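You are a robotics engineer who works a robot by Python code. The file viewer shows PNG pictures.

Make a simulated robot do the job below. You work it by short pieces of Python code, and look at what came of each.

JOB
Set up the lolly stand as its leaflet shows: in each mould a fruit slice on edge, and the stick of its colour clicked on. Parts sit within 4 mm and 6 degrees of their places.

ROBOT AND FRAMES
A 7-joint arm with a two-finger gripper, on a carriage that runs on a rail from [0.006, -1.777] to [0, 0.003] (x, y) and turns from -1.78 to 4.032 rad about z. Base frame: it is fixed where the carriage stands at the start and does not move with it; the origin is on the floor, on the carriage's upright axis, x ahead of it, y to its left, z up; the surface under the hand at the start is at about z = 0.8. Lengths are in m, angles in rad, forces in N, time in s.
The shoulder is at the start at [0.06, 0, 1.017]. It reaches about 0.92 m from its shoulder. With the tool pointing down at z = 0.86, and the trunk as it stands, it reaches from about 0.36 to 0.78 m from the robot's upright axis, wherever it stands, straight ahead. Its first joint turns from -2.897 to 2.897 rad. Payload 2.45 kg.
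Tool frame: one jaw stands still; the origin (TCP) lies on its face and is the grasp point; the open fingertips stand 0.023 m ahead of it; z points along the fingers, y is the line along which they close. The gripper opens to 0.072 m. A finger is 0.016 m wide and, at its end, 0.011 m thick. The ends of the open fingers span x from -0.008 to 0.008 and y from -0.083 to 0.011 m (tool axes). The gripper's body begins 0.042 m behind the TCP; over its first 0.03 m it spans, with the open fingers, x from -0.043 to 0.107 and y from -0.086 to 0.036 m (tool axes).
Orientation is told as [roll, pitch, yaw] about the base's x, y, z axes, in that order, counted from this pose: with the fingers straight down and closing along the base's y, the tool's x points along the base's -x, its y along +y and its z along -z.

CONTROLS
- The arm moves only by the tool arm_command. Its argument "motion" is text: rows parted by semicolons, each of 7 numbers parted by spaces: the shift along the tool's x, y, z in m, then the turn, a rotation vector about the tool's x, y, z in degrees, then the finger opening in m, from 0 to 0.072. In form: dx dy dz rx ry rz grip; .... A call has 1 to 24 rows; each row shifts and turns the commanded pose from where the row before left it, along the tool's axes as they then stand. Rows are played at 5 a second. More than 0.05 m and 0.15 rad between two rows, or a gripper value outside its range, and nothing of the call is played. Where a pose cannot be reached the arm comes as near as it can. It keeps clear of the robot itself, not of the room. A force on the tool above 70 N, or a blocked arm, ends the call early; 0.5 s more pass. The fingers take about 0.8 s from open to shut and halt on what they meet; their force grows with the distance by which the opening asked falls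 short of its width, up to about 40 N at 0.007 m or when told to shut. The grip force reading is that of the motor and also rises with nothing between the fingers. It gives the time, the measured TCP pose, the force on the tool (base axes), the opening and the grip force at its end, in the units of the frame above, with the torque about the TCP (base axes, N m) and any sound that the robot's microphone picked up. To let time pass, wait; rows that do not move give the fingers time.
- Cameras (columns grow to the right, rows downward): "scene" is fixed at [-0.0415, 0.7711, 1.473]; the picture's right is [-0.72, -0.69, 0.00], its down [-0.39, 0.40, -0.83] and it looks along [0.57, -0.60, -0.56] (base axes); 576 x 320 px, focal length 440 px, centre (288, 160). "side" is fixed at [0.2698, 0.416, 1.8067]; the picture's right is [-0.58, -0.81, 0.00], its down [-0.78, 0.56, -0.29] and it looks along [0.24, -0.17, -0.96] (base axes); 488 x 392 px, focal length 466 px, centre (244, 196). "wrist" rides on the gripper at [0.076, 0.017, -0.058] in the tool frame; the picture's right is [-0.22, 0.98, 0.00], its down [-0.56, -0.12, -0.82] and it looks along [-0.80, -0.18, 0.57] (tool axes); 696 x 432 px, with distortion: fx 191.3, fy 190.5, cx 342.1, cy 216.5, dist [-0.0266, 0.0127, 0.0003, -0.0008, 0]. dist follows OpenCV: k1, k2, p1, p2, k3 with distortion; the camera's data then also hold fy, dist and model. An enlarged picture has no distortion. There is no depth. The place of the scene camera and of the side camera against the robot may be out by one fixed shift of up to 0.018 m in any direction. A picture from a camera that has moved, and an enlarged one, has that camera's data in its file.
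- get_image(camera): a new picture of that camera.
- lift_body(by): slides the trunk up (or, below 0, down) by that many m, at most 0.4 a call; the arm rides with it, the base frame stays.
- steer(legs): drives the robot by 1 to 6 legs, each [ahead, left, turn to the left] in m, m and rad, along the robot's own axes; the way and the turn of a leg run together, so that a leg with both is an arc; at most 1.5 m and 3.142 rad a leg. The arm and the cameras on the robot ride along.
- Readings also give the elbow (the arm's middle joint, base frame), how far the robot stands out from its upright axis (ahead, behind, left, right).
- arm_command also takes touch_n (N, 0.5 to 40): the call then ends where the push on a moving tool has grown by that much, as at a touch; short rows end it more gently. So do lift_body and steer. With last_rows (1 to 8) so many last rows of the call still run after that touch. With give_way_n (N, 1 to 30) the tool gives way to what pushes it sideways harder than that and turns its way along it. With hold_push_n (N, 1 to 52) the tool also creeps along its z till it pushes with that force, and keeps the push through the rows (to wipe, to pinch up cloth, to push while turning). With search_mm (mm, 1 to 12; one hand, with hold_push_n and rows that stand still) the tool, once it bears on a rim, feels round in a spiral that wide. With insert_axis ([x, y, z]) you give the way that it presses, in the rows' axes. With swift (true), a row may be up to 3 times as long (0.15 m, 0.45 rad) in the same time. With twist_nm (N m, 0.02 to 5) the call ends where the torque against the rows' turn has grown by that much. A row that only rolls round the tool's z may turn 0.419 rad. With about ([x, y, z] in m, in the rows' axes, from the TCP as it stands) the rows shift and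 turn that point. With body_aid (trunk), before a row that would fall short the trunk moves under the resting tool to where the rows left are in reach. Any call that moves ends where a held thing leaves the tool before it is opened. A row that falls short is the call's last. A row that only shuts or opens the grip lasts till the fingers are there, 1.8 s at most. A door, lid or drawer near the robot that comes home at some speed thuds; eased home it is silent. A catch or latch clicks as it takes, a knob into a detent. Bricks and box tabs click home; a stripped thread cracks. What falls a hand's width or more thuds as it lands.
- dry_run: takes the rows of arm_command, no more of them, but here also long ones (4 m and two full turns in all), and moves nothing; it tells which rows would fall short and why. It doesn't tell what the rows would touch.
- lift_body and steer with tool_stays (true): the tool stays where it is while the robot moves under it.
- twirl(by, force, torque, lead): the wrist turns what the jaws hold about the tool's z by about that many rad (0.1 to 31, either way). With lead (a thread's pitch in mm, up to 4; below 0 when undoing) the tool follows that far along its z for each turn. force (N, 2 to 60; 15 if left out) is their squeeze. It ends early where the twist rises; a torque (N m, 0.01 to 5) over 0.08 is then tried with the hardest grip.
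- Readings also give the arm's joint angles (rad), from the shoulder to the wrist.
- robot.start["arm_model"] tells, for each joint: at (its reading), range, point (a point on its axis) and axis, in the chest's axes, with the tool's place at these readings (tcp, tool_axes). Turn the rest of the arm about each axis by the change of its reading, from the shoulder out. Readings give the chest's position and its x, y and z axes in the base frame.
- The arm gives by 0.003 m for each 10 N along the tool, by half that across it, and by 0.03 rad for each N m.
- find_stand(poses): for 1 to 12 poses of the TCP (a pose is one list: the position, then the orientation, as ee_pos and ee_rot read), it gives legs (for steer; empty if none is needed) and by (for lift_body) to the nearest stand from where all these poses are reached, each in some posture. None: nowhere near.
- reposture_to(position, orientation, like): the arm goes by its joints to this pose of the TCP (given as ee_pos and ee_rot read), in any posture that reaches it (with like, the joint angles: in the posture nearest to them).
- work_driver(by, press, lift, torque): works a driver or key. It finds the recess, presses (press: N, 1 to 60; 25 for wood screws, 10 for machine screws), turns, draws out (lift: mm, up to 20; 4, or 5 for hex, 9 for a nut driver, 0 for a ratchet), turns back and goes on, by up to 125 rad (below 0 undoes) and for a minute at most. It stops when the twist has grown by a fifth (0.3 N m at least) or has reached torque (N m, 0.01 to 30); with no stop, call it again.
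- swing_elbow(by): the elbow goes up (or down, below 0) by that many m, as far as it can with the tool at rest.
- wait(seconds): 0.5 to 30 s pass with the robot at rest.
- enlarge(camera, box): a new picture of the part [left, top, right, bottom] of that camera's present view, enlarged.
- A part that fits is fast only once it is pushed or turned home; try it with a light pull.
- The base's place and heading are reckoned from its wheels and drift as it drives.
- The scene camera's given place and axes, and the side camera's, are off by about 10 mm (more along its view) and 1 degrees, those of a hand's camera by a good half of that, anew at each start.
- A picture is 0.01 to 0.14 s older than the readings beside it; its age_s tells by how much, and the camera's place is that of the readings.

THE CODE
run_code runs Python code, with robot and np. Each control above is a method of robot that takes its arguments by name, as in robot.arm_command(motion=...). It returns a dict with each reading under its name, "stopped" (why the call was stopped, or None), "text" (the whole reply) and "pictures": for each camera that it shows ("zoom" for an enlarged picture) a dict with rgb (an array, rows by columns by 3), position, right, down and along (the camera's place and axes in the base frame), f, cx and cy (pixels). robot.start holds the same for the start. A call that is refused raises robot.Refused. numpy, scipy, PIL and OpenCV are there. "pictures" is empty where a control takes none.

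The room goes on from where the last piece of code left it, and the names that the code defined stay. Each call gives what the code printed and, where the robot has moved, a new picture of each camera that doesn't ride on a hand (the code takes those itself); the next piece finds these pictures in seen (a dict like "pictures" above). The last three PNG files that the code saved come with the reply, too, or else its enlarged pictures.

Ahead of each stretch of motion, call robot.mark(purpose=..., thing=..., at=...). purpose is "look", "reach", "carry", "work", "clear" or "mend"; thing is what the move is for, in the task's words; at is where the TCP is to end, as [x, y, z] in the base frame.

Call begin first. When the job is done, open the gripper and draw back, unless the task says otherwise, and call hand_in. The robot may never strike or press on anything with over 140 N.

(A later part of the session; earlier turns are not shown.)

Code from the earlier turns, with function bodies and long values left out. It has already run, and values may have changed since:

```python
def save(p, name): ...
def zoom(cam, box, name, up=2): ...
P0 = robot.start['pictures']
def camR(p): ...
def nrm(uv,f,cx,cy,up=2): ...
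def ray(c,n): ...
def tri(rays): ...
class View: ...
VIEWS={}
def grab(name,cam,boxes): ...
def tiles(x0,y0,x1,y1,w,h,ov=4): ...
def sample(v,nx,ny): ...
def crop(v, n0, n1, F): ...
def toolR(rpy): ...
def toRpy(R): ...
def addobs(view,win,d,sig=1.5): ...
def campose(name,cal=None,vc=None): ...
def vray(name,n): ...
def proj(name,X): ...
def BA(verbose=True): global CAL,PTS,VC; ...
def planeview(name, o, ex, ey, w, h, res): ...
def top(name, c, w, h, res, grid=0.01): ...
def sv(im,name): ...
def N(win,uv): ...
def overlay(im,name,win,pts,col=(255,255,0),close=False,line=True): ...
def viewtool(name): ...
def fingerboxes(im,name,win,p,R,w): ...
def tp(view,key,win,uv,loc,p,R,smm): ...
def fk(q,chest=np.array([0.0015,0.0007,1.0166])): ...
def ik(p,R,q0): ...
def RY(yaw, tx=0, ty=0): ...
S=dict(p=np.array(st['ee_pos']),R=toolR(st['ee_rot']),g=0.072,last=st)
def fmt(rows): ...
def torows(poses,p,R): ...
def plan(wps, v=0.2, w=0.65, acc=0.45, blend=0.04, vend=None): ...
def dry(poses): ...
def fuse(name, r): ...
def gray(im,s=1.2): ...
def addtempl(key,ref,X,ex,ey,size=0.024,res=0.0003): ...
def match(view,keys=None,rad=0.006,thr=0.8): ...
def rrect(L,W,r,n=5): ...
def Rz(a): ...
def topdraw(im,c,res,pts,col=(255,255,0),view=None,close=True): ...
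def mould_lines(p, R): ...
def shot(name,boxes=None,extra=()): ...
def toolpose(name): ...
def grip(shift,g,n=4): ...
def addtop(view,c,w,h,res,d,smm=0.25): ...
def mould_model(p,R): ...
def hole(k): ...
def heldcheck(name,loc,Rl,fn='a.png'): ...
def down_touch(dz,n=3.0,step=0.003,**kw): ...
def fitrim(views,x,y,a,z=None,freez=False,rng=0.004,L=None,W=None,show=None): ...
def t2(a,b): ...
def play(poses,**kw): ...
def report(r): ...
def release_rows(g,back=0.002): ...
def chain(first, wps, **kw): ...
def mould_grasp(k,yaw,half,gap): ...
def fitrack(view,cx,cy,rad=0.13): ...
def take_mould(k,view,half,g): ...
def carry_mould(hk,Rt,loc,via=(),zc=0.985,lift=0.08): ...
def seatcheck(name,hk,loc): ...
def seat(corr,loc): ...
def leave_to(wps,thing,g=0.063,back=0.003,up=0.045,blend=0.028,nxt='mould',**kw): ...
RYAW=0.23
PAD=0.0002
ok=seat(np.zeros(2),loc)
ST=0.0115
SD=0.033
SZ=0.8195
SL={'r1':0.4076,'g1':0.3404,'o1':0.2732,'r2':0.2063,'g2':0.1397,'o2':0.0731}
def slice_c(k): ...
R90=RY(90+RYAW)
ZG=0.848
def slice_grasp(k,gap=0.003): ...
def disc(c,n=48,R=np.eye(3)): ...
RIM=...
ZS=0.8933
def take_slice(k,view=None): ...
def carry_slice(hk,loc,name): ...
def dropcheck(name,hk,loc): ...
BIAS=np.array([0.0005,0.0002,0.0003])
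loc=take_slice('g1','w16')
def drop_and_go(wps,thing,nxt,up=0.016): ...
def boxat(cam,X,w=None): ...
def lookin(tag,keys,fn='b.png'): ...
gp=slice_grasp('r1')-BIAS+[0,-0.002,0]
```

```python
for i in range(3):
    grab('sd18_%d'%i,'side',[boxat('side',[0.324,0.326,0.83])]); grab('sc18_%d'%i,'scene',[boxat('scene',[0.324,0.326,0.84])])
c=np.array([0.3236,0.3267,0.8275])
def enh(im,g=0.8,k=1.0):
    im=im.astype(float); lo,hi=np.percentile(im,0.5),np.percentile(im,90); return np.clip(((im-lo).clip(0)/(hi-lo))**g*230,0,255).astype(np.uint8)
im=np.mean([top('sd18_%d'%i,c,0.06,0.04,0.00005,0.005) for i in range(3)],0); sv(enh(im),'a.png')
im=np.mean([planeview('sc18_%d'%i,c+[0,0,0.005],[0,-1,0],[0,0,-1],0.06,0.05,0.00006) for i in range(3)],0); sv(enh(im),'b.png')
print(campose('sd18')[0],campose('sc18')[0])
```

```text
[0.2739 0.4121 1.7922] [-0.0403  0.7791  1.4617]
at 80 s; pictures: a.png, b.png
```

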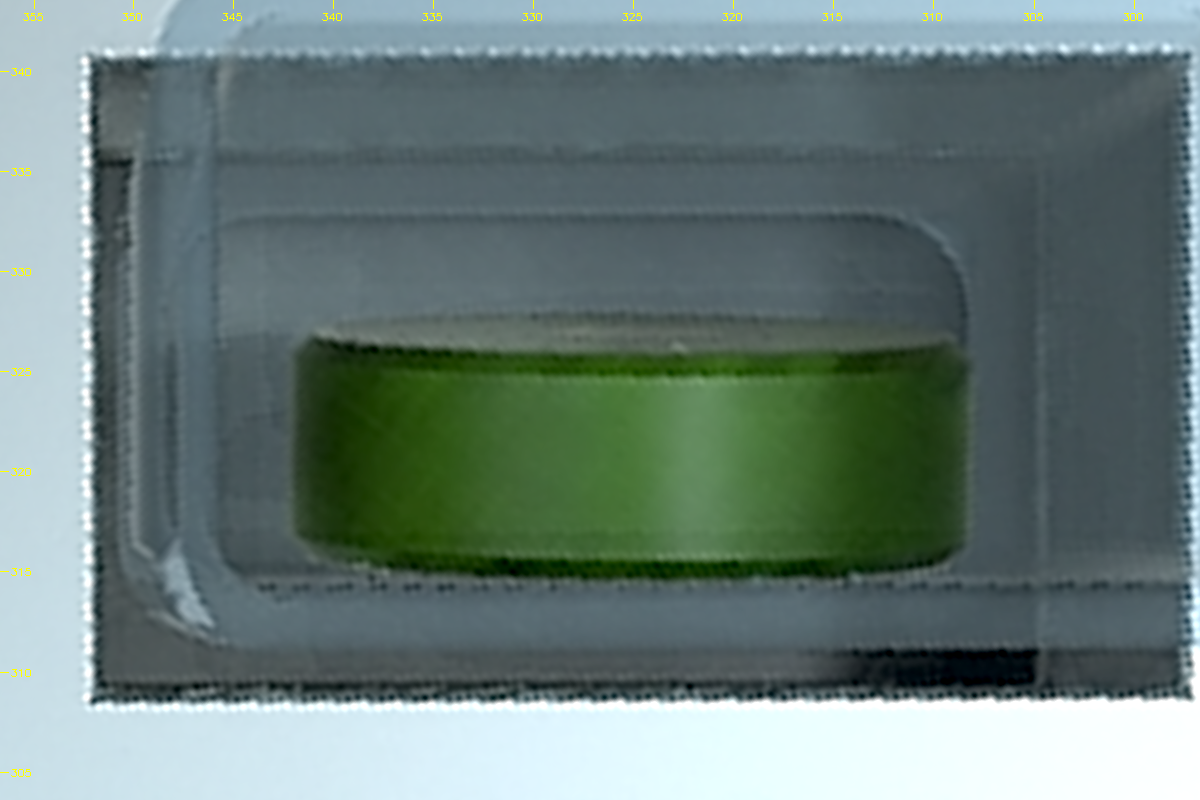

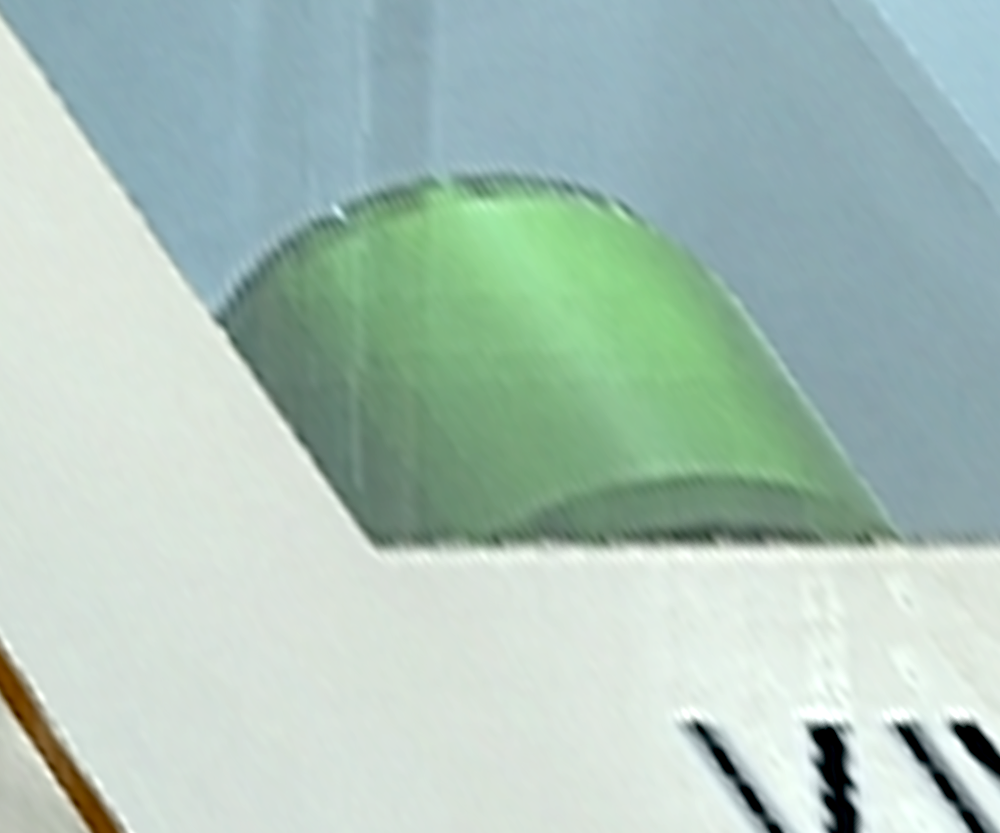

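```python
ST=0.0112
shot('w18',tiles(116,0,580,290,232,144,10),extra=tiles(270,100,386,230,116,72,8))
p,R=toolpose('w18'); print(p-S['p'],R.T@(slice_c('r1')-p))
win=((-0.5,-0.75),800); im=crop(VIEWS['w18'],win[0],(0.35,0.05),800)
for l in disc(slice_c('r1')): overlay(im,'w18',win,l,(255,255,0))
sv(im,'c.png')
loc=take_slice('r1','w18'); print(loc)
if S['last']['width']>0.009:
    r=carry_slice('Sn',loc,'strawberry slice'); corr=dropcheck('w19','Sn',loc); print(RIM['Sn'],fitrack('w19',*hole('Sn')))
```

```text
[ 0.0017 -0.0013  0.0012] [-0.0035 -0.0077  0.0294]
t 81.0 pos [0.4786 0.4051 0.8467] rpy [-0.1  0.1 90.3] err mm [-0.3 -0.3 -1. ] deg [-0.06 -0.06  0.07] F [0.4, -0.3, 0.4] T [-0.02, -0.02, -0.02] w 0.0105 16.6 q [-0.27, 1.08, 0.87, 1.53, -1.26, 1.17, -0.47]
    mean force: [0.47, 0.0, 0.21]
[-0.0035 -0.0058  0.0294]
t 84.0 pos [0.3189 0.236  0.9175] rpy [-0.1 -0.1 90.5] err mm [ 1.   1.  -0.5] deg [ 0.06 -0.11  0.35] F [-0.2, 0.2, 2.1] T [0.01, 0.02, 0.06] w 0.0099 18.7 q [0.11, 0.64, 1.1, 2.35, -1.18, 0.82, -0.08]
rim [0.3234 0.2396 1.8734 0.8933] slice [0.3248 0.2391 0.8891] corr mm [-1.3625  0.4514]
(np.float64(0.32417611654507744), np.float64(0.238708213152184), np.float64(0.0002257530066508695), np.float64(0.8933337068357539)) (array([-0.0007,  0.0007]), (np.float32(1.8), np.float32(4.1)))
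at 84 s; pictures: scene, side, c.png, a.png
```

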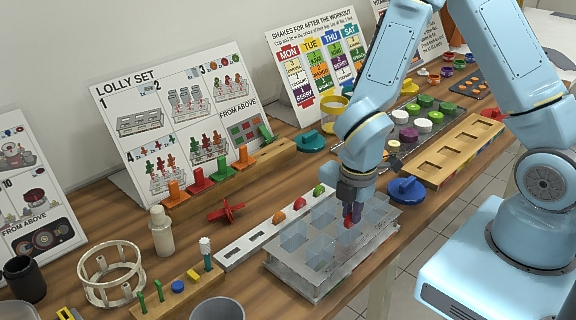

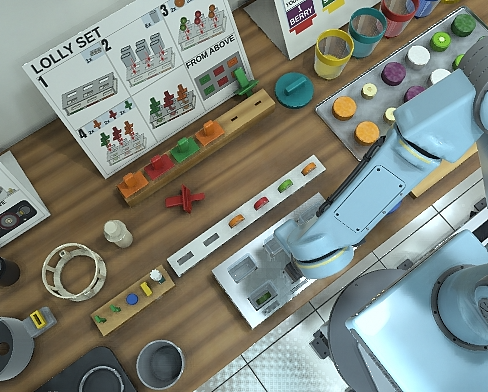

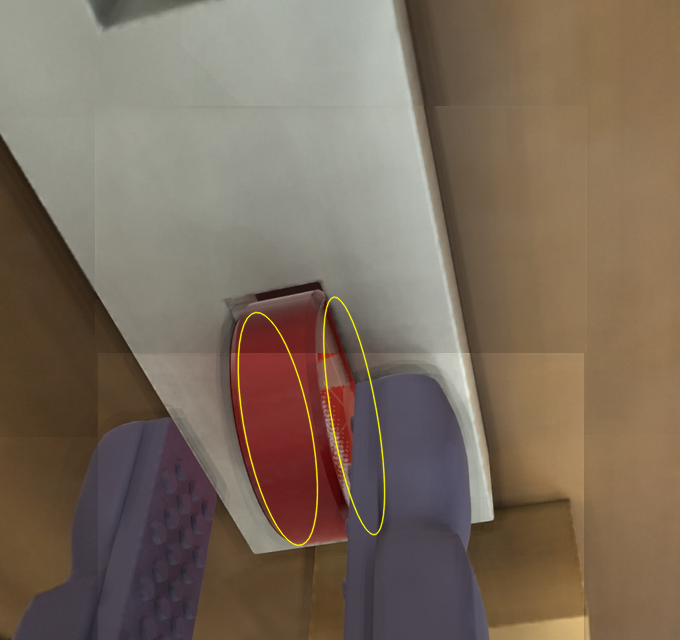

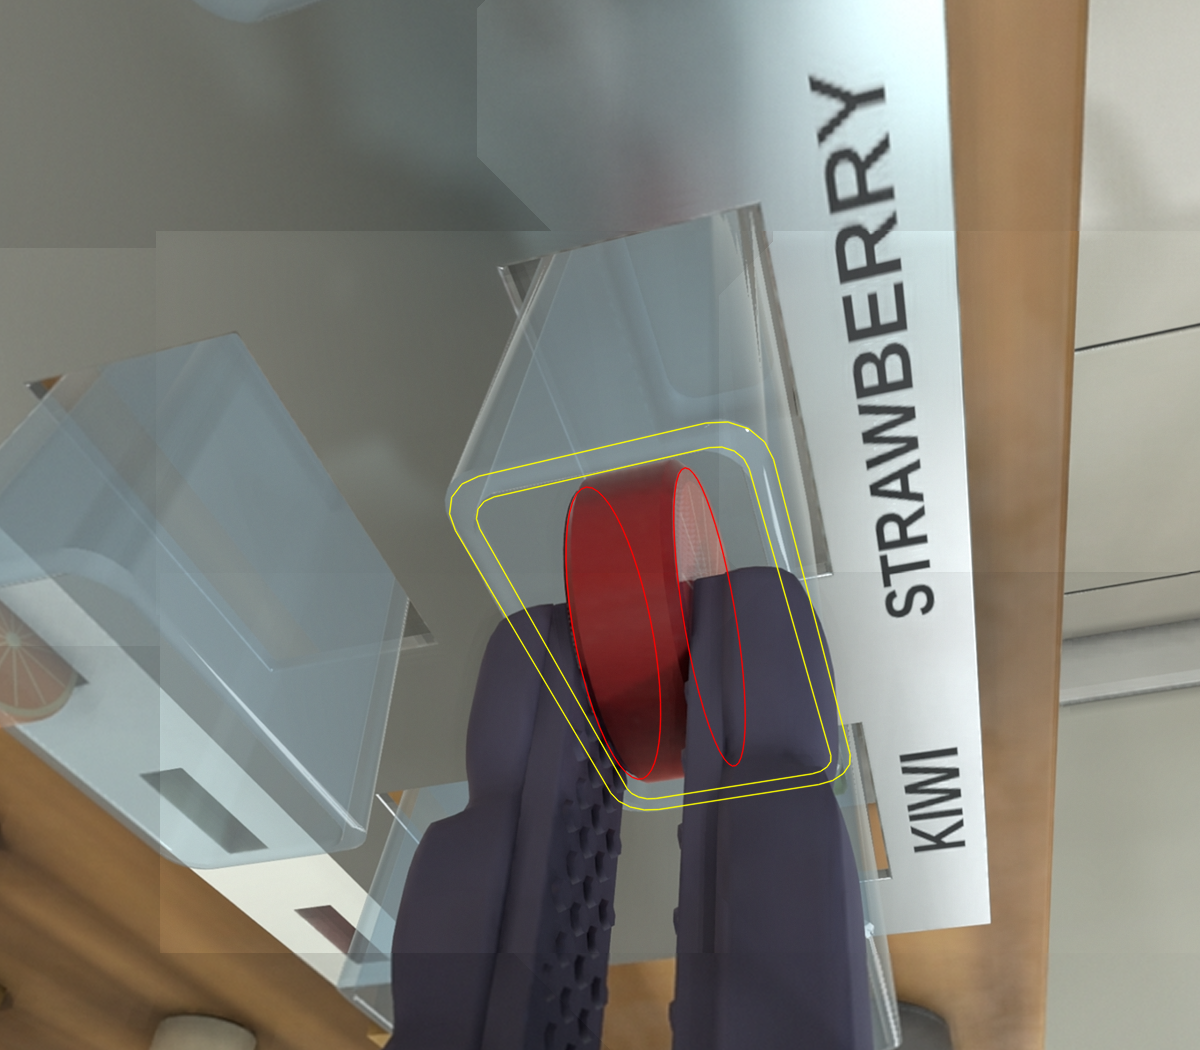

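```python
report(robot.wait(seconds=0.5))
robot.mark(purpose='clear',thing='strawberry slice',at=(S['p']).tolist())
p0=S['p']+[-0.0006,0.0002,0]
r=play([(p0,S['R'],0.0085),(p0,S['R'],0.0085),(p0,S['R'],0.0120),(p0,S['R'],0.0120)])
shot('w20',tiles(230,30,440,236,116,72,8))
win=((-0.5,-0.85),1300); im=crop(VIEWS['w20'],win[0],(0.35,0.0),1300)
h=hole('Sn')
for l in disc(np.array([h[0],h[1],0.8275])): overlay(im,'w20',win,l,(255,255,0))
sv(im,'a.png')
```

```text
t 84.5 pos [0.3189 0.2358 0.9176] rpy [-0.2 -0.1 90.3] err mm [ 1.   0.8 -0.4] deg [ 0.06 -0.23  0.18] F [0.4, 1.4, 0.6] T [0.01, 0.01, -0.01] w 0.0099 19.7 q [0.11, 0.64, 1.09, 2.35, -1.18, 0.82, -0.08]
    mean force: [0.27, -0.16, 0.68]
t 85.7 pos [0.3189 0.2358 0.9176] rpy [-0.2  0.1 90.3] err mm [ 1.6  0.6 -0.4] deg [-0.06 -0.23  0.18] F [-0.2, -0.6, -0.3] T [0.01, -0.02, 0.03] w 0.0118 0.2 q [0.11, 0.64, 1.1, 2.35, -1.18, 0.82, -0.08]
    mean force: [0.14, 0.18, 0.01]
at 86 s; pictures: scene, side, a.png
```

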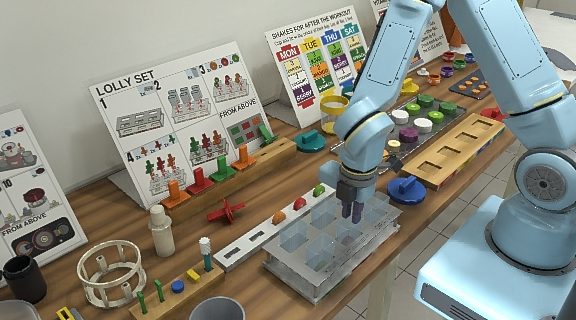

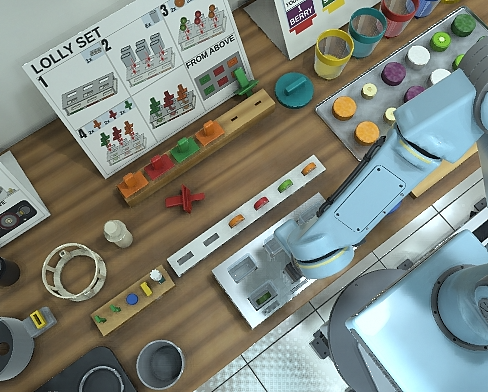

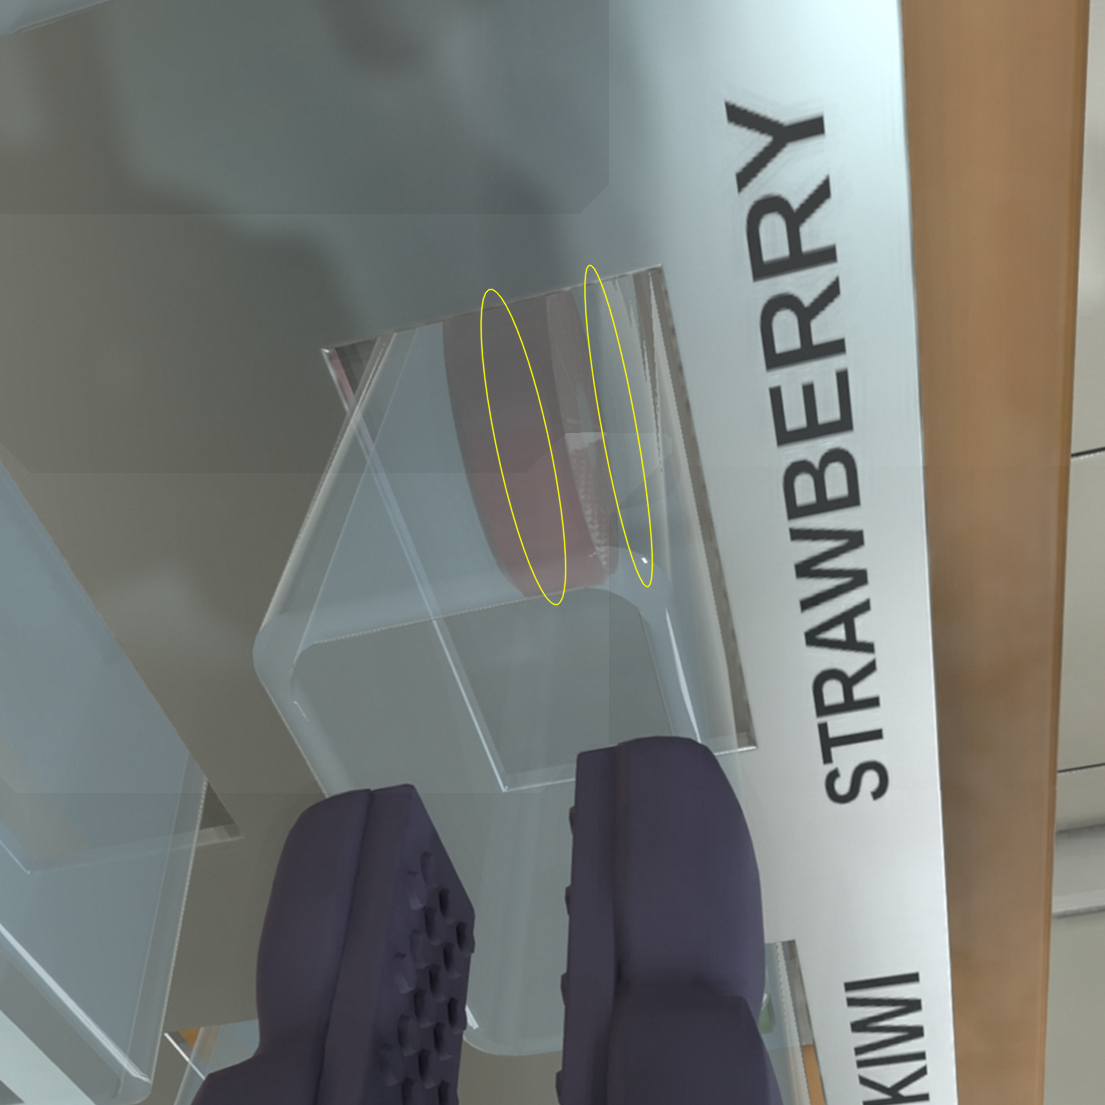

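```python
gp=slice_grasp('o1')-BIAS
robot.mark(purpose='reach',thing='orange slice',at=gp.tolist())
r=play(plan([(S['p']+[0,0,0.016],),((gp[0],gp[1],0.94),R90,0.024),(gp,)],blend=0.025))
def above(tag,keys,fn='a.png',n=2):
    ims=[]
    for hk in keys:
        h=hole(hk); c=np.array([h[0],h[1],0.8275]); a=[]
        for i in range(n):
            nm='sd%s_%s%d'%(tag,hk,i); grab(nm,'side',[boxat('side',c+[0,0,0.02])]); a.append(top(nm,c,0.06,0.04,0.00008,0.005))
        ims.append(enh(np.mean(a,0)))
    if len(ims)>2:
        if len(ims)%2: ims.append(ims[-1]*0)
        sv(np.vstack([np.hstack(ims[i:i+2]) for i in range(0,len(ims),2)]),fn)
    else: sv(np.hstack(ims),fn)
above('21',['Kn','Sn'])
```

```text
t 88.2 pos [0.4792 0.2727 0.8488] rpy [ 0.3  0.1 90.5] err mm [ 1.6 -0.3  1.1] deg [-0.12  0.34  0.3 ] F [-0.4, -0.3, 0.6] T [-0.02, -0.01, -0.01] w 0.0239 0.0 q [0.02, 0.97, 0.89, 1.87, -1.28, 1.0, -0.43]
at 88 s; pictures: scene, side, a.png
```

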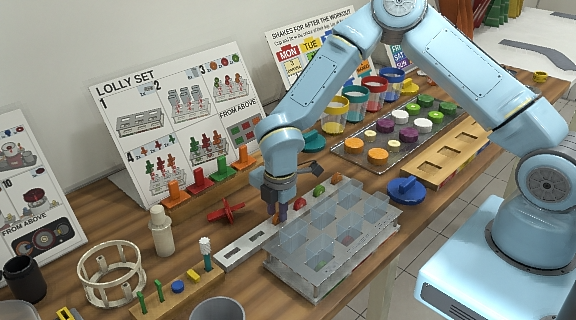

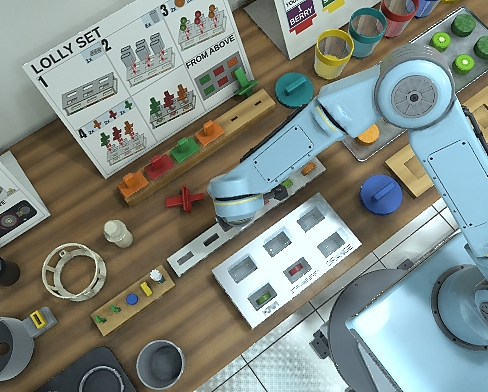

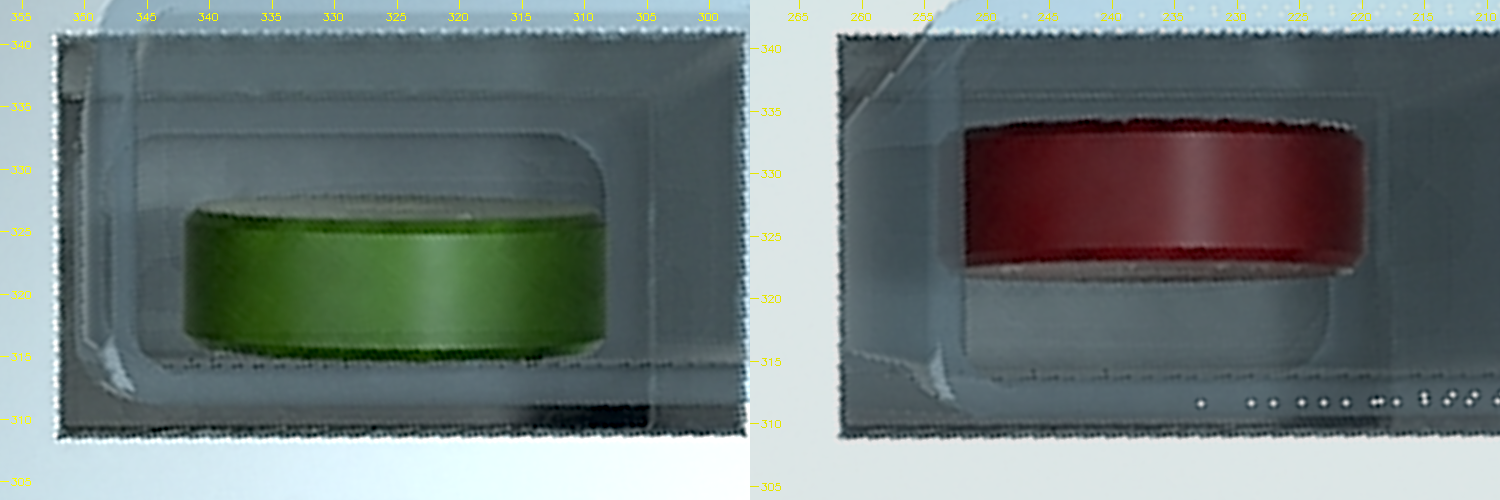

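```python
def slicefit(name,c0):
    # fit the held or standing slice's outline by colour
    n=proj(name,c0); F=900; win=(n-0.3,F); im=crop(VIEWS[name],win[0],n+0.3,F); return im,win
shot('w21',tiles(230,30,440,236,116,72,8))
p,R=toolpose('w21'); print(p-S['p'],R.T@(slice_c('o1')-p))
im,win=slicefit('w21',slice_c('o1'))
for l in disc(slice_c('o1')): overlay(im,'w21',win,l,(255,255,0))
sv(im,'c.png')
ST=0.0114
def take_slice(k,view=None):
    p,R=toolpose(view); p=0.5*(p+S['p']+BIAS)
    loc=R.T@(slice_c(k)-p); sh=np.array([0,loc[1]+ST/2+PAD,0]); r=grip(sh,0.0088); loc=loc-sh; loc[1]=-0.0057; return loc
BIAS=np.array([0.0008,0.0002,0.0003])
loc=take_slice('o1','w21'); print(loc)
BIAS=np.array([0.0017,0.0002,0.0003])
if S['last']['width']>0.009:
    r=carry_slice('On',loc,'orange slice'); corr=dropcheck('w22','On',loc); print(RIM['On'],fitrack('w22',*hole('On')))
BIAS=np.array([0.0008,0.0002,0.0003])
```

```text
[ 0.002  -0.0008  0.0007] [-0.001  -0.0074  0.0288]
t 89.2 pos [0.4814 0.2735 0.8483] rpy [-0.1 -0.3 90.5] err mm [1.7 0.5 0.6] deg [ 0.34 -0.11  0.3 ] F [0.3, -0.7, 0.3] T [-0.03, -0.04, 0.04] w 0.0104 8.4 q [0.02, 0.97, 0.89, 1.86, -1.28, 0.99, -0.43]
    mean force: [-0.19, 0.07, -0.23]
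[-0.0005 -0.0057  0.0286]
t 91.9 pos [0.3166 0.1491 0.9179] rpy [ 0.2  0.1 90.6] err mm [ 0.4 -1.4 -0.1] deg [-0.06  0.17 -0.06] F [1.6, -0.8, 1.5] T [0.01, -0.05, 0.02] w 0.0104 8.5 q [0.38, 0.56, 1.13, 2.51, -1.16, 0.71, -0.2]
rim [0.3215 0.153  1.373  0.8933] slice [0.3226 0.1497 0.8896] corr mm [-1.1208  3.281 ]
(np.float64(0.32354566325936046), np.float64(0.15120087861303763), np.float64(1.060248406501735), np.float64(0.8935171814274625)) (array([-0.0005, -0.0009]), (np.float32(2.2), np.float32(3.4)))
at 92 s; pictures: scene, side, c.png, a.png
```

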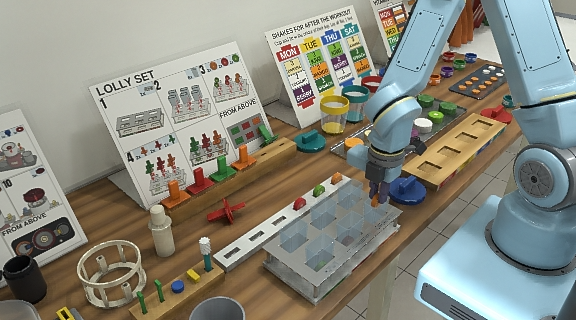

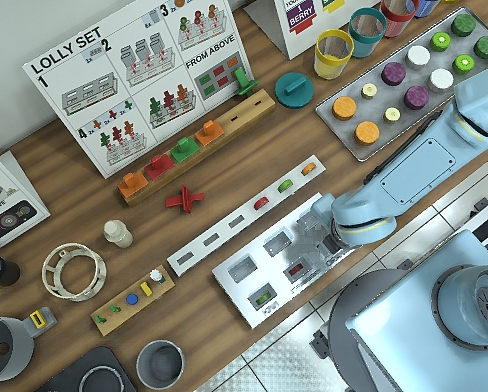

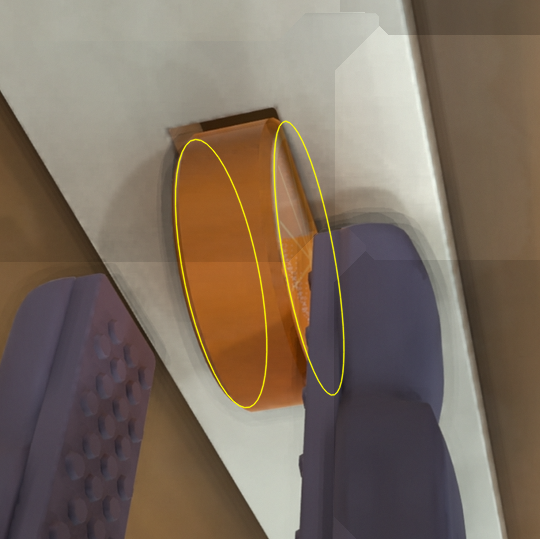

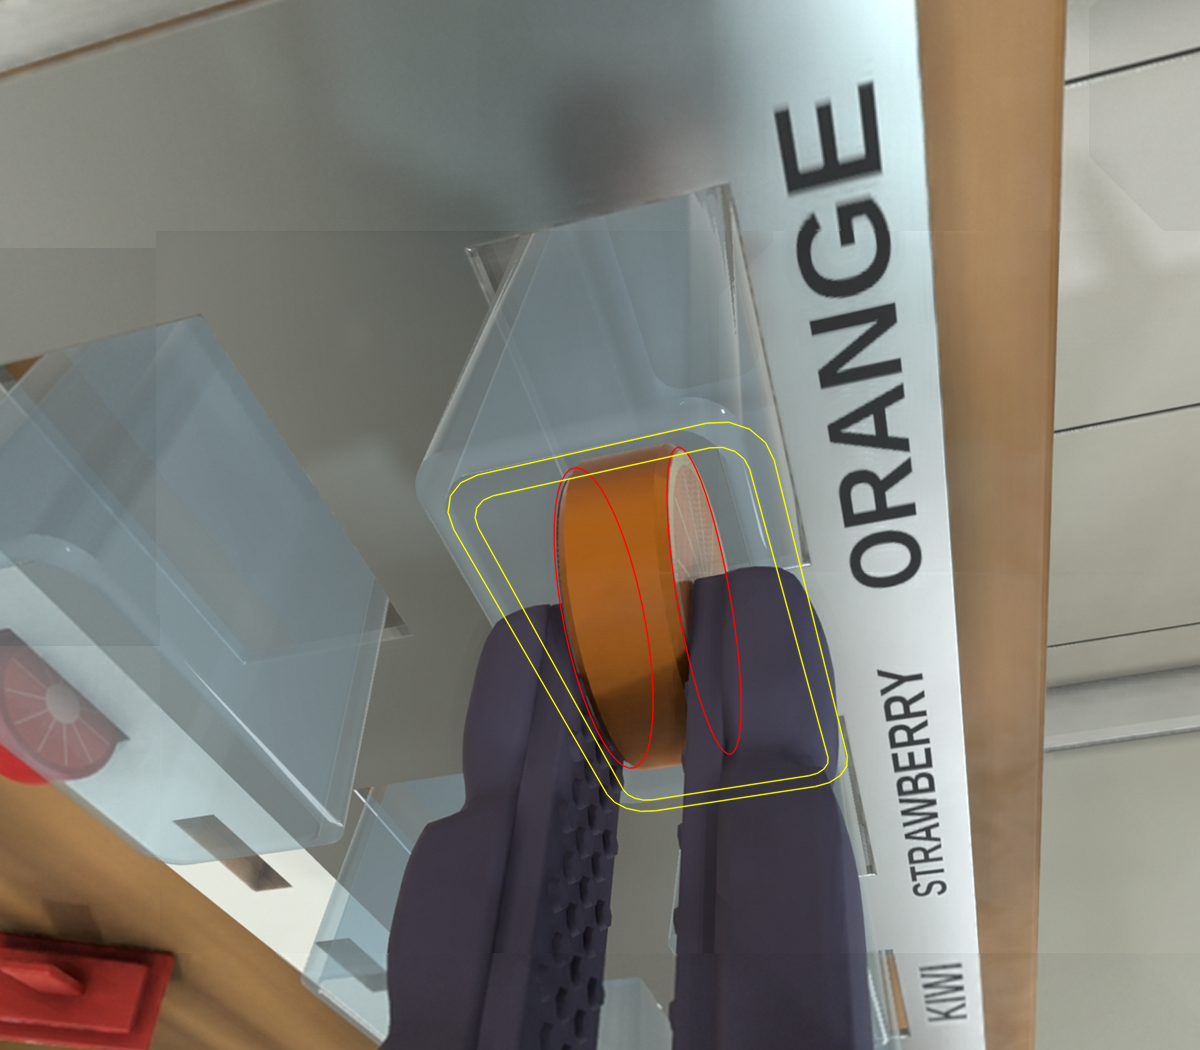

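```python
def drop_and_go(wps,thing,nxt,up=0.016,g=0.0122):
    p0=S['p'].copy(); R=S['R']
    robot.mark(purpose='clear',thing=thing,at=(p0+[0,0,up]).tolist())
    r=play([(p0,R,g),(p0,R,g)])
    assert r['finger_force']<1.5
    path=plan([(p0+[0,0,up],)]+list(wps),blend=0.025)
    robot.mark(purpose='reach',thing=nxt,at=path[-1][0].tolist())
    return play(path)
gp=slice_grasp('g2')-BIAS
r=drop_and_go([((gp[0],gp[1],0.94),R90,0.024),(gp,)],'orange slice','kiwi slice')
above('23',['Sn','On'])
```

```text
t 92.8 pos [0.3166 0.149  0.9179] rpy [ 0.2  0.2 90.6] err mm [ 0.4 -1.5 -0.1] deg [-0.17  0.17 -0.06] F [0.3, 0.2, -0.2] T [0.02, 0.0, 0.0] w 0.0124 0.2 q [0.38, 0.56, 1.13, 2.51, -1.17, 0.71, -0.19]
    mean force: [0.05, 0.25, 0.71]
t 95.3 pos [0.48   0.1381 0.8479] rpy [ 0.3  0.  90.5] err mm [ 2.3 -1.4  0.2] deg [-0.    0.34  0.24] F [0.3, -0.3, 0.3] T [-0.05, 0.01, -0.01] w 0.0236 0.1 q [0.32, 0.89, 0.88, 2.08, -1.31, 0.87, -0.52]
at 95 s; pictures: scene, side, a.png
```

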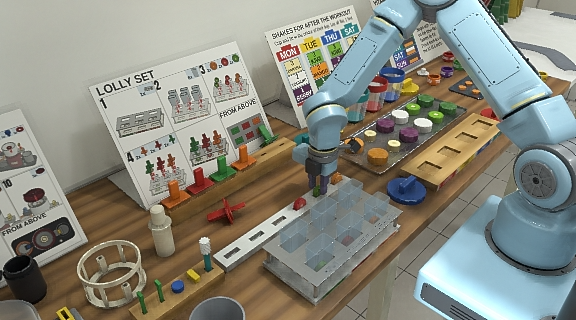

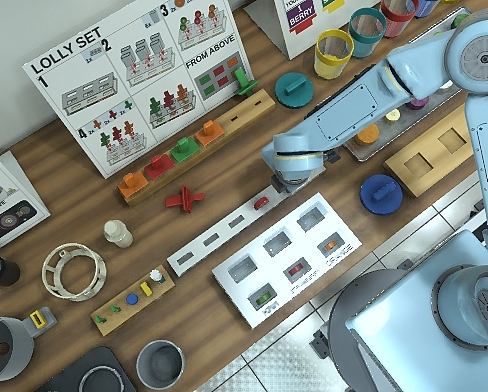

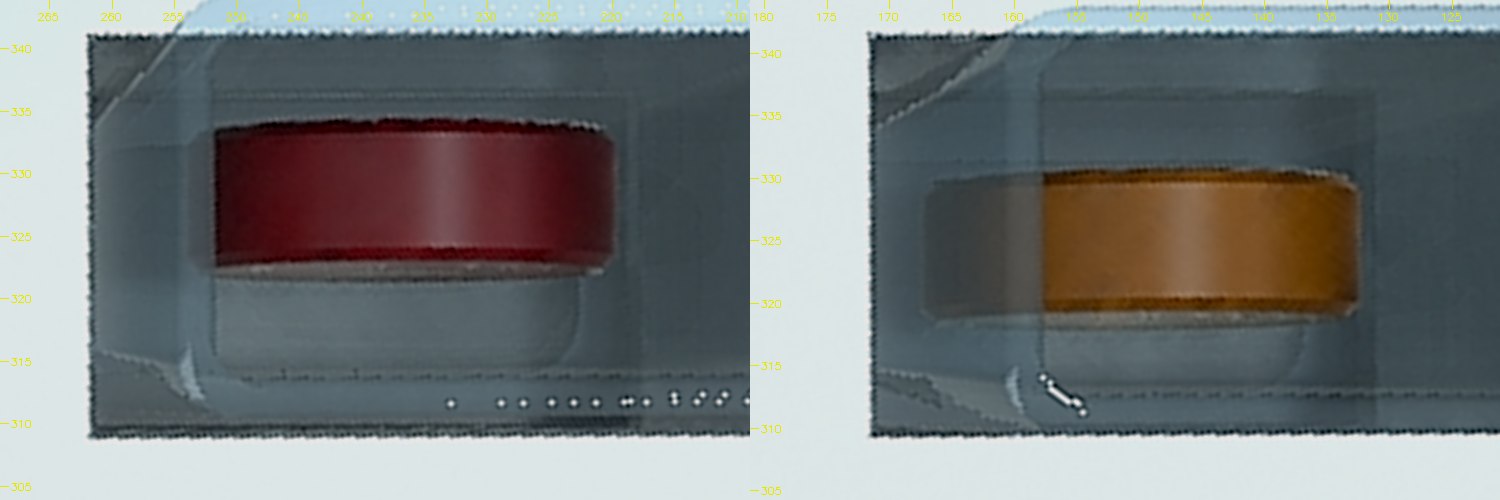

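```python
def slice_cycle(k,hk,name,tag):
    global BIAS
    shot('wa'+tag,tiles(230,100,440,236,116,72,8))
    BIAS=np.array([0.0012,-0.0004,0.0003])
    loc=take_slice(k,'wa'+tag); print(loc)
    assert S['last']['width']>0.009
    BIAS=np.array([0.0024,-0.0008,0.0003])
    carry_slice(hk,loc,name)
    BIAS=np.array([0.0012,-0.0004,0.0003])
    nm='wb'+tag; shot(nm,tiles(116,0,580,290,232,144,10),extra=tiles(230,100,440,236,116,72,8))
    p,R=toolpose(nm); d,q=fitrack(nm,*hole(hk)); o=RIM[hk]; c=p+R@loc; rc=np.array([o[0]+d[0],o[1]+d[1],ZS])
    win=((-0.75,-0.85),800); im=crop(VIEWS[nm],win[0],(0.45,0.2),800)
    for l in disc(c): overlay(im,nm,win,l,(255,0,0))
    for l in mould_lines(rc,Rz(o[2])): overlay(im,nm,win,l,(255,255,0),True)
    sv(im,'b.png'); print('rack',d,q,'slice - rim mm',(c-rc)*1000)
slice_cycle('g2','Kf','kiwi slice','23')
```

```text
t 96.7 pos [0.4814 0.1387 0.8489] rpy [ 0.3  0.  90.5] err mm [ 1.3 -0.8  1.2] deg [-0.    0.34  0.24] F [1.1, 0.4, 0.2] T [0.02, 0.01, -0.02] w 0.0102 8.4 q [0.32, 0.89, 0.88, 2.07, -1.31, 0.87, -0.53]
    mean force: [0.05, 0.18, 0.11]
[-0.0009 -0.0057  0.0282]
t 99.6 pos [0.3815 0.3288 0.9178] rpy [ 0.1  0.  90.8] err mm [ 0.1  1.1 -0.2] deg [-0.    0.11  0.18] F [-0.6, 0.0, 0.2] T [0.0, -0.02, 0.02] w 0.0102 8.8 q [-0.1, 0.79, 1.0, 1.99, -1.17, 1.03, -0.26]
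rack [ 0.0002 -0.0004] (np.float32(4.0), np.float32(7.5)) slice - rim mm [-2.3014  1.4841 -3.4775]
at 100 s; pictures: scene, side, b.png
```

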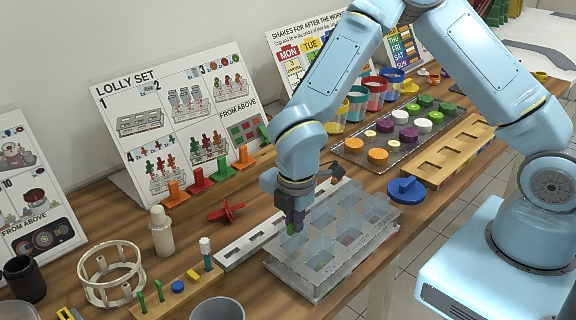

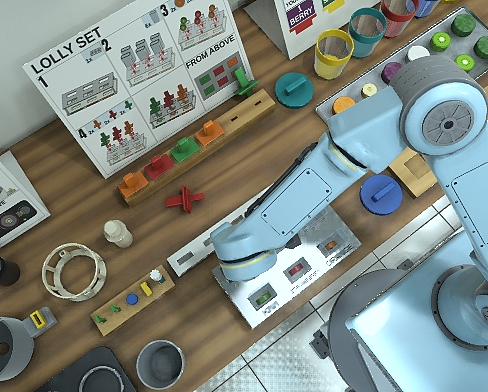

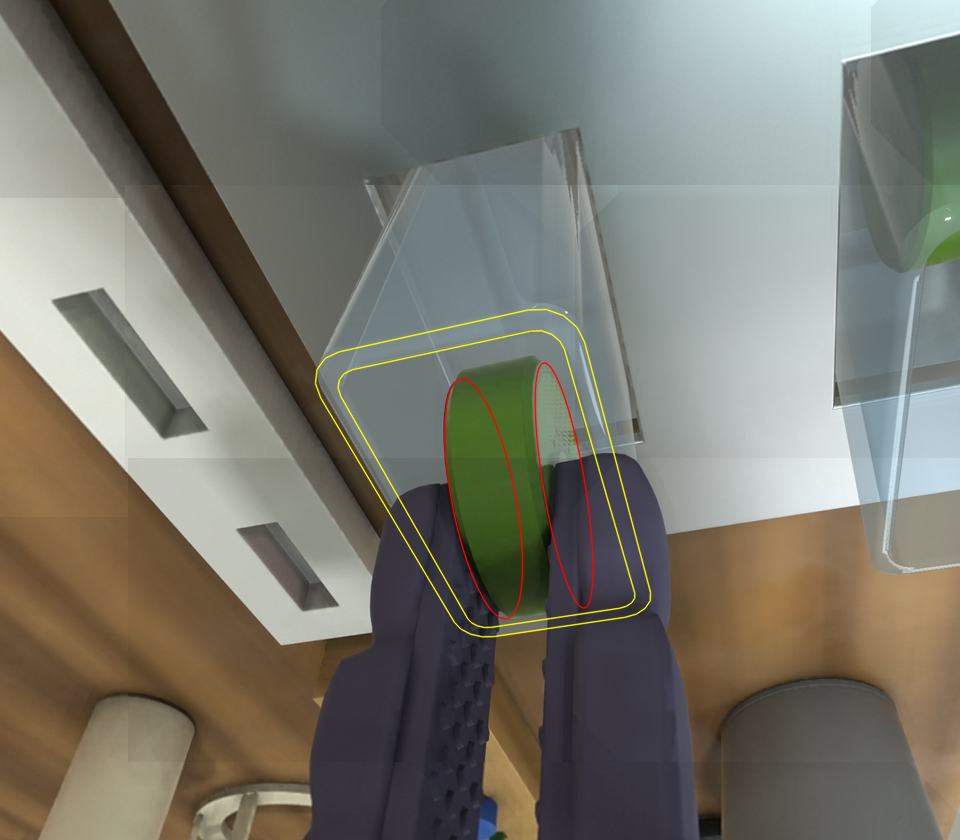

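```python
gp=slice_grasp('r2')-BIAS
r=drop_and_go([((gp[0],gp[1],0.94),R90,0.024),(gp,)],'kiwi slice','strawberry slice')
above('24',['Kn','Kf'])
```

```text
t 100.4 pos [0.3816 0.3284 0.9198] rpy [ 0.1  0.  90.8] err mm [0.2 0.7 1.8] deg [-0.    0.11  0.18] F [-0.4, 0.4, 1.4] T [0.02, -0.03, 0.0] w 0.0122 0.1 q [-0.1, 0.79, 1.0, 1.99, -1.17, 1.03, -0.26]
    mean force: [-0.07, 0.06, 0.73]
t 103.1 pos [0.4778 0.2071 0.8482] rpy [ 0.2 -0.1 90.5] err mm [0.8 0.4 0.5] deg [0.11 0.23 0.3 ] F [0.3, -0.7, -0.5] T [0.0, -0.01, 0.0] w 0.0232 0.1 q [0.16, 0.92, 0.88, 1.99, -1.29, 0.91, -0.45]
at 103 s; pictures: scene, side, a.png
```

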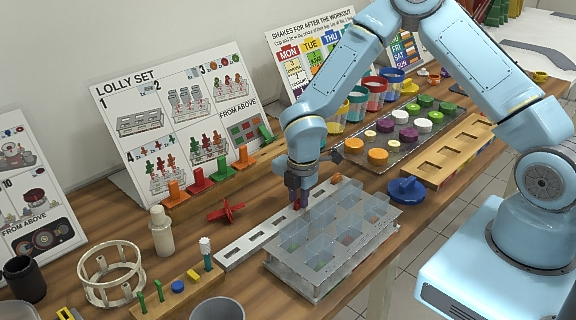

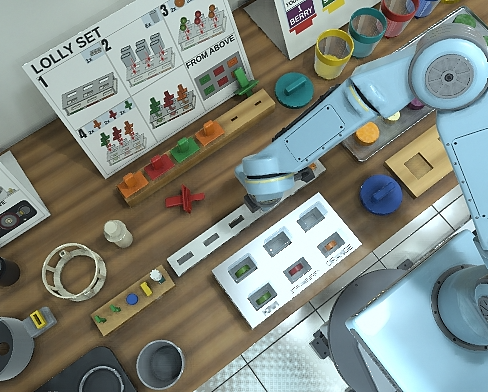

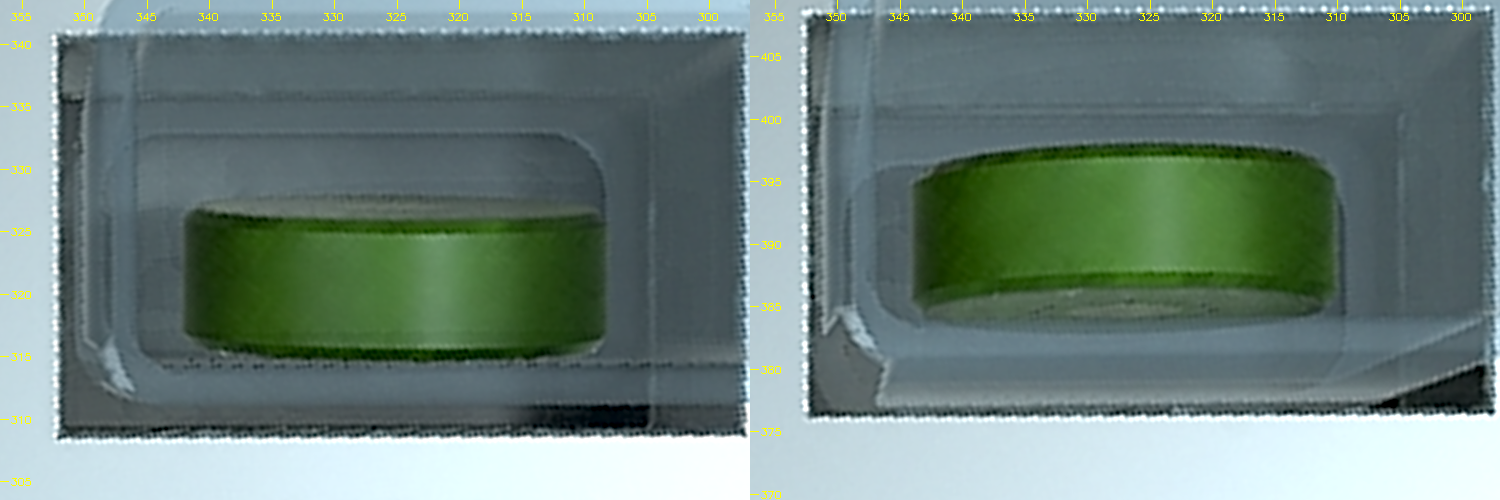

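```python
slice_cycle('r2','Sf','strawberry slice','24')
```

```text
t 104.9 pos [0.4806 0.2067 0.8494] rpy [ 0.2 -0.1 90.5] err mm [0.5 0.  1.7] deg [0.06 0.23 0.24] F [-0.2, -0.2, 0.4] T [0.02, -0.02, -0.03] w 0.0103 8.3 q [0.16, 0.92, 0.88, 1.98, -1.28, 0.92, -0.47]
    mean force: [-0.23, 0.21, -0.03]
[ 0.0002 -0.0057  0.0287]
t 107.2 pos [0.3838 0.2396 0.9186] rpy [-0.1 -0.1 90.4] err mm [0.8 0.5 0.6] deg [ 0.11 -0.06  0.3 ] F [-0.9, -0.4, 2.4] T [0.0, 0.02, -0.01] w 0.0103 7.7 q [0.13, 0.71, 1.03, 2.18, -1.15, 0.91, -0.3]
rack [-0.0003  0.0002] (np.float32(2.8), np.float32(8.0)) slice - rim mm [-1.0817  1.0406 -3.5039]
at 107 s; pictures: scene, side, b.png
```

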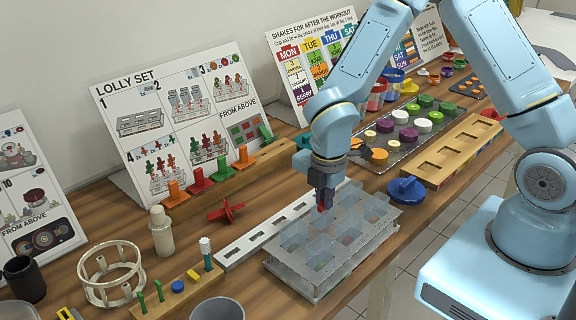

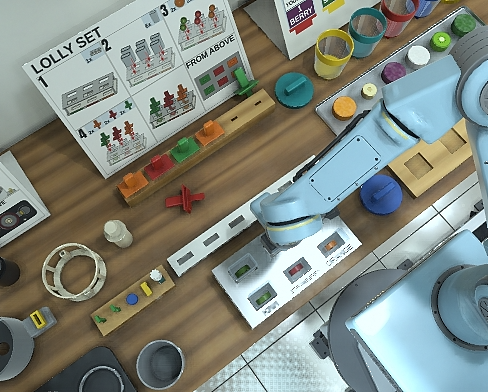

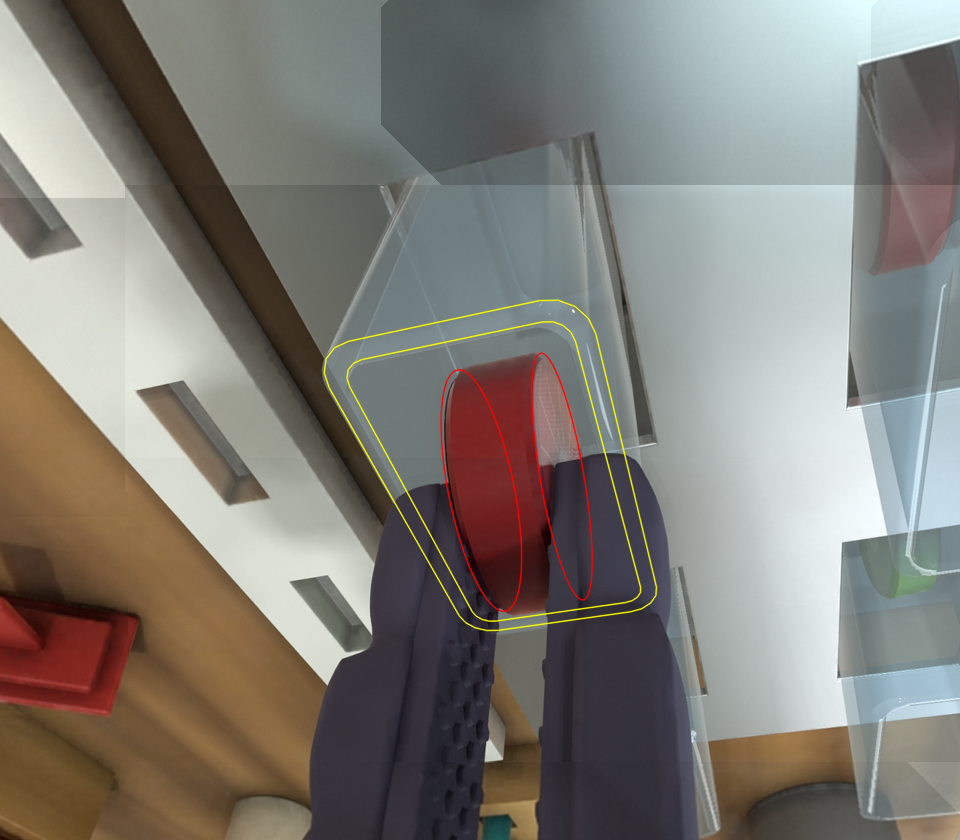

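```python
p0=S['p']+[-0.0012,0,0]; play([(p0,S['R'],S['g'])])
gp=slice_grasp('o2')-BIAS
r=drop_and_go([((gp[0],gp[1],0.94),R90,0.024),(gp,)],'strawberry slice','orange slice')
above('25',['Sn','Sf'])
```

```text
t 107.7 pos [0.3823 0.2395 0.9176] rpy [-0.1 -0.1 90.4] err mm [ 0.5  0.4 -0.4] deg [ 0.11 -0.06  0.3 ] F [1.2, 0.7, 0.1] T [-0.01, -0.01, 0.01] w 0.0103 8.2 q [0.13, 0.7, 1.03, 2.19, -1.15, 0.91, -0.3]
t 108.7 pos [0.3848 0.2391 0.9184] rpy [-0.5 -0.3 90.4] err mm [ 3.  -0.   0.4] deg [ 0.29 -0.46  0.24] F [9.1, 0.7, 2.8] T [-0.01, -0.23, -0.01] w 0.0147 7.8 q [0.13, 0.7, 1.03, 2.18, -1.16, 0.9, -0.29]
    mean force: [2.57, 0.33, 2.33]
Traceback (most recent call last):
  File "code51", line 4, in <module>
    r=drop_and_go([((gp[0],gp[1],0.94),R90,0.024),(gp,)],'strawberry slice','orange slice')
  File "code47", line 6, in drop_and_go
    assert r['finger_force']<1.5
           ^^^^^^^^^^^^^^^^^^^^^
AssertionError
at 109 s; pictures: scene, side
```

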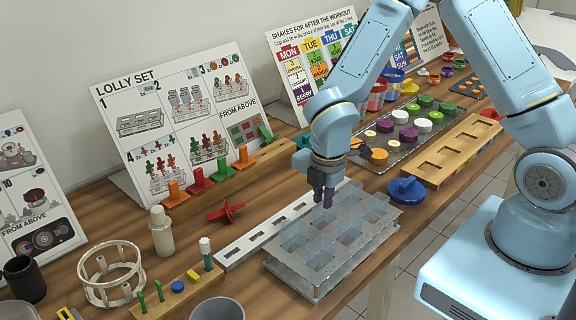

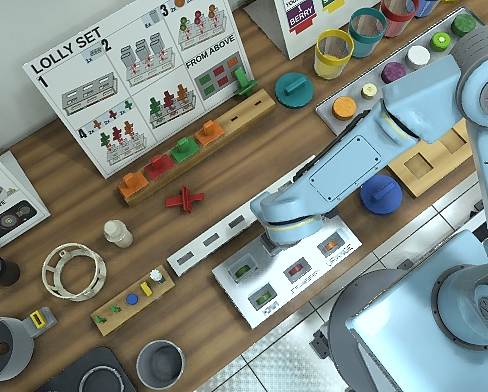

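```python
print(S['last']['text'])
shot('w26',tiles(230,30,440,236,116,72,8))
win=((-0.6,-0.85),1200); im=crop(VIEWS['w26'],win[0],(0.35,0.05),1200); sv(im,'a.png')
grab('sc26','scene',[boxat('scene',[0.391,0.238,0.885])])
n=proj('sc26',np.array([0.391,0.238,0.885])); sv(crop(VIEWS['sc26'],n-0.06,n+0.06,8000),'b.png')
```

```text
time_s: 108.7
ee_pos: [0.3848, 0.2391, 0.9184]
ee_rot: [-0.008, -0.005, 1.577]
contact_force: [9.1, 0.7, 2.8]
mean force: [2.57, 0.33, 2.33]
wrist_torque: [-0.01, -0.23, -0.01]
width: 0.0147
finger_force: 7.8
joint angles: [0.131, 0.703, 1.03, 2.185, -1.161, 0.902, -0.293]
elbow: [0.3373, -0.0036, 1.3153]
joints allow a turn about the tool's z of: [6.283, -2.793]
trunk travel left (down, up): [-0.501, 0.089]
robot x, y, heading: [-0.0033, 0.0003, -0.004]
stands out: [0.464, 0.228, 0.293, 1.988]
chest position: [0.0016, -0.0004, 1.0171]
chest axes: [[1.0, -0.0002, -0.0004], [0.0002, 1.0, 0.0], [0.0004, 0.0, 1.0]]
at 109 s; pictures: a.png, b.png
```

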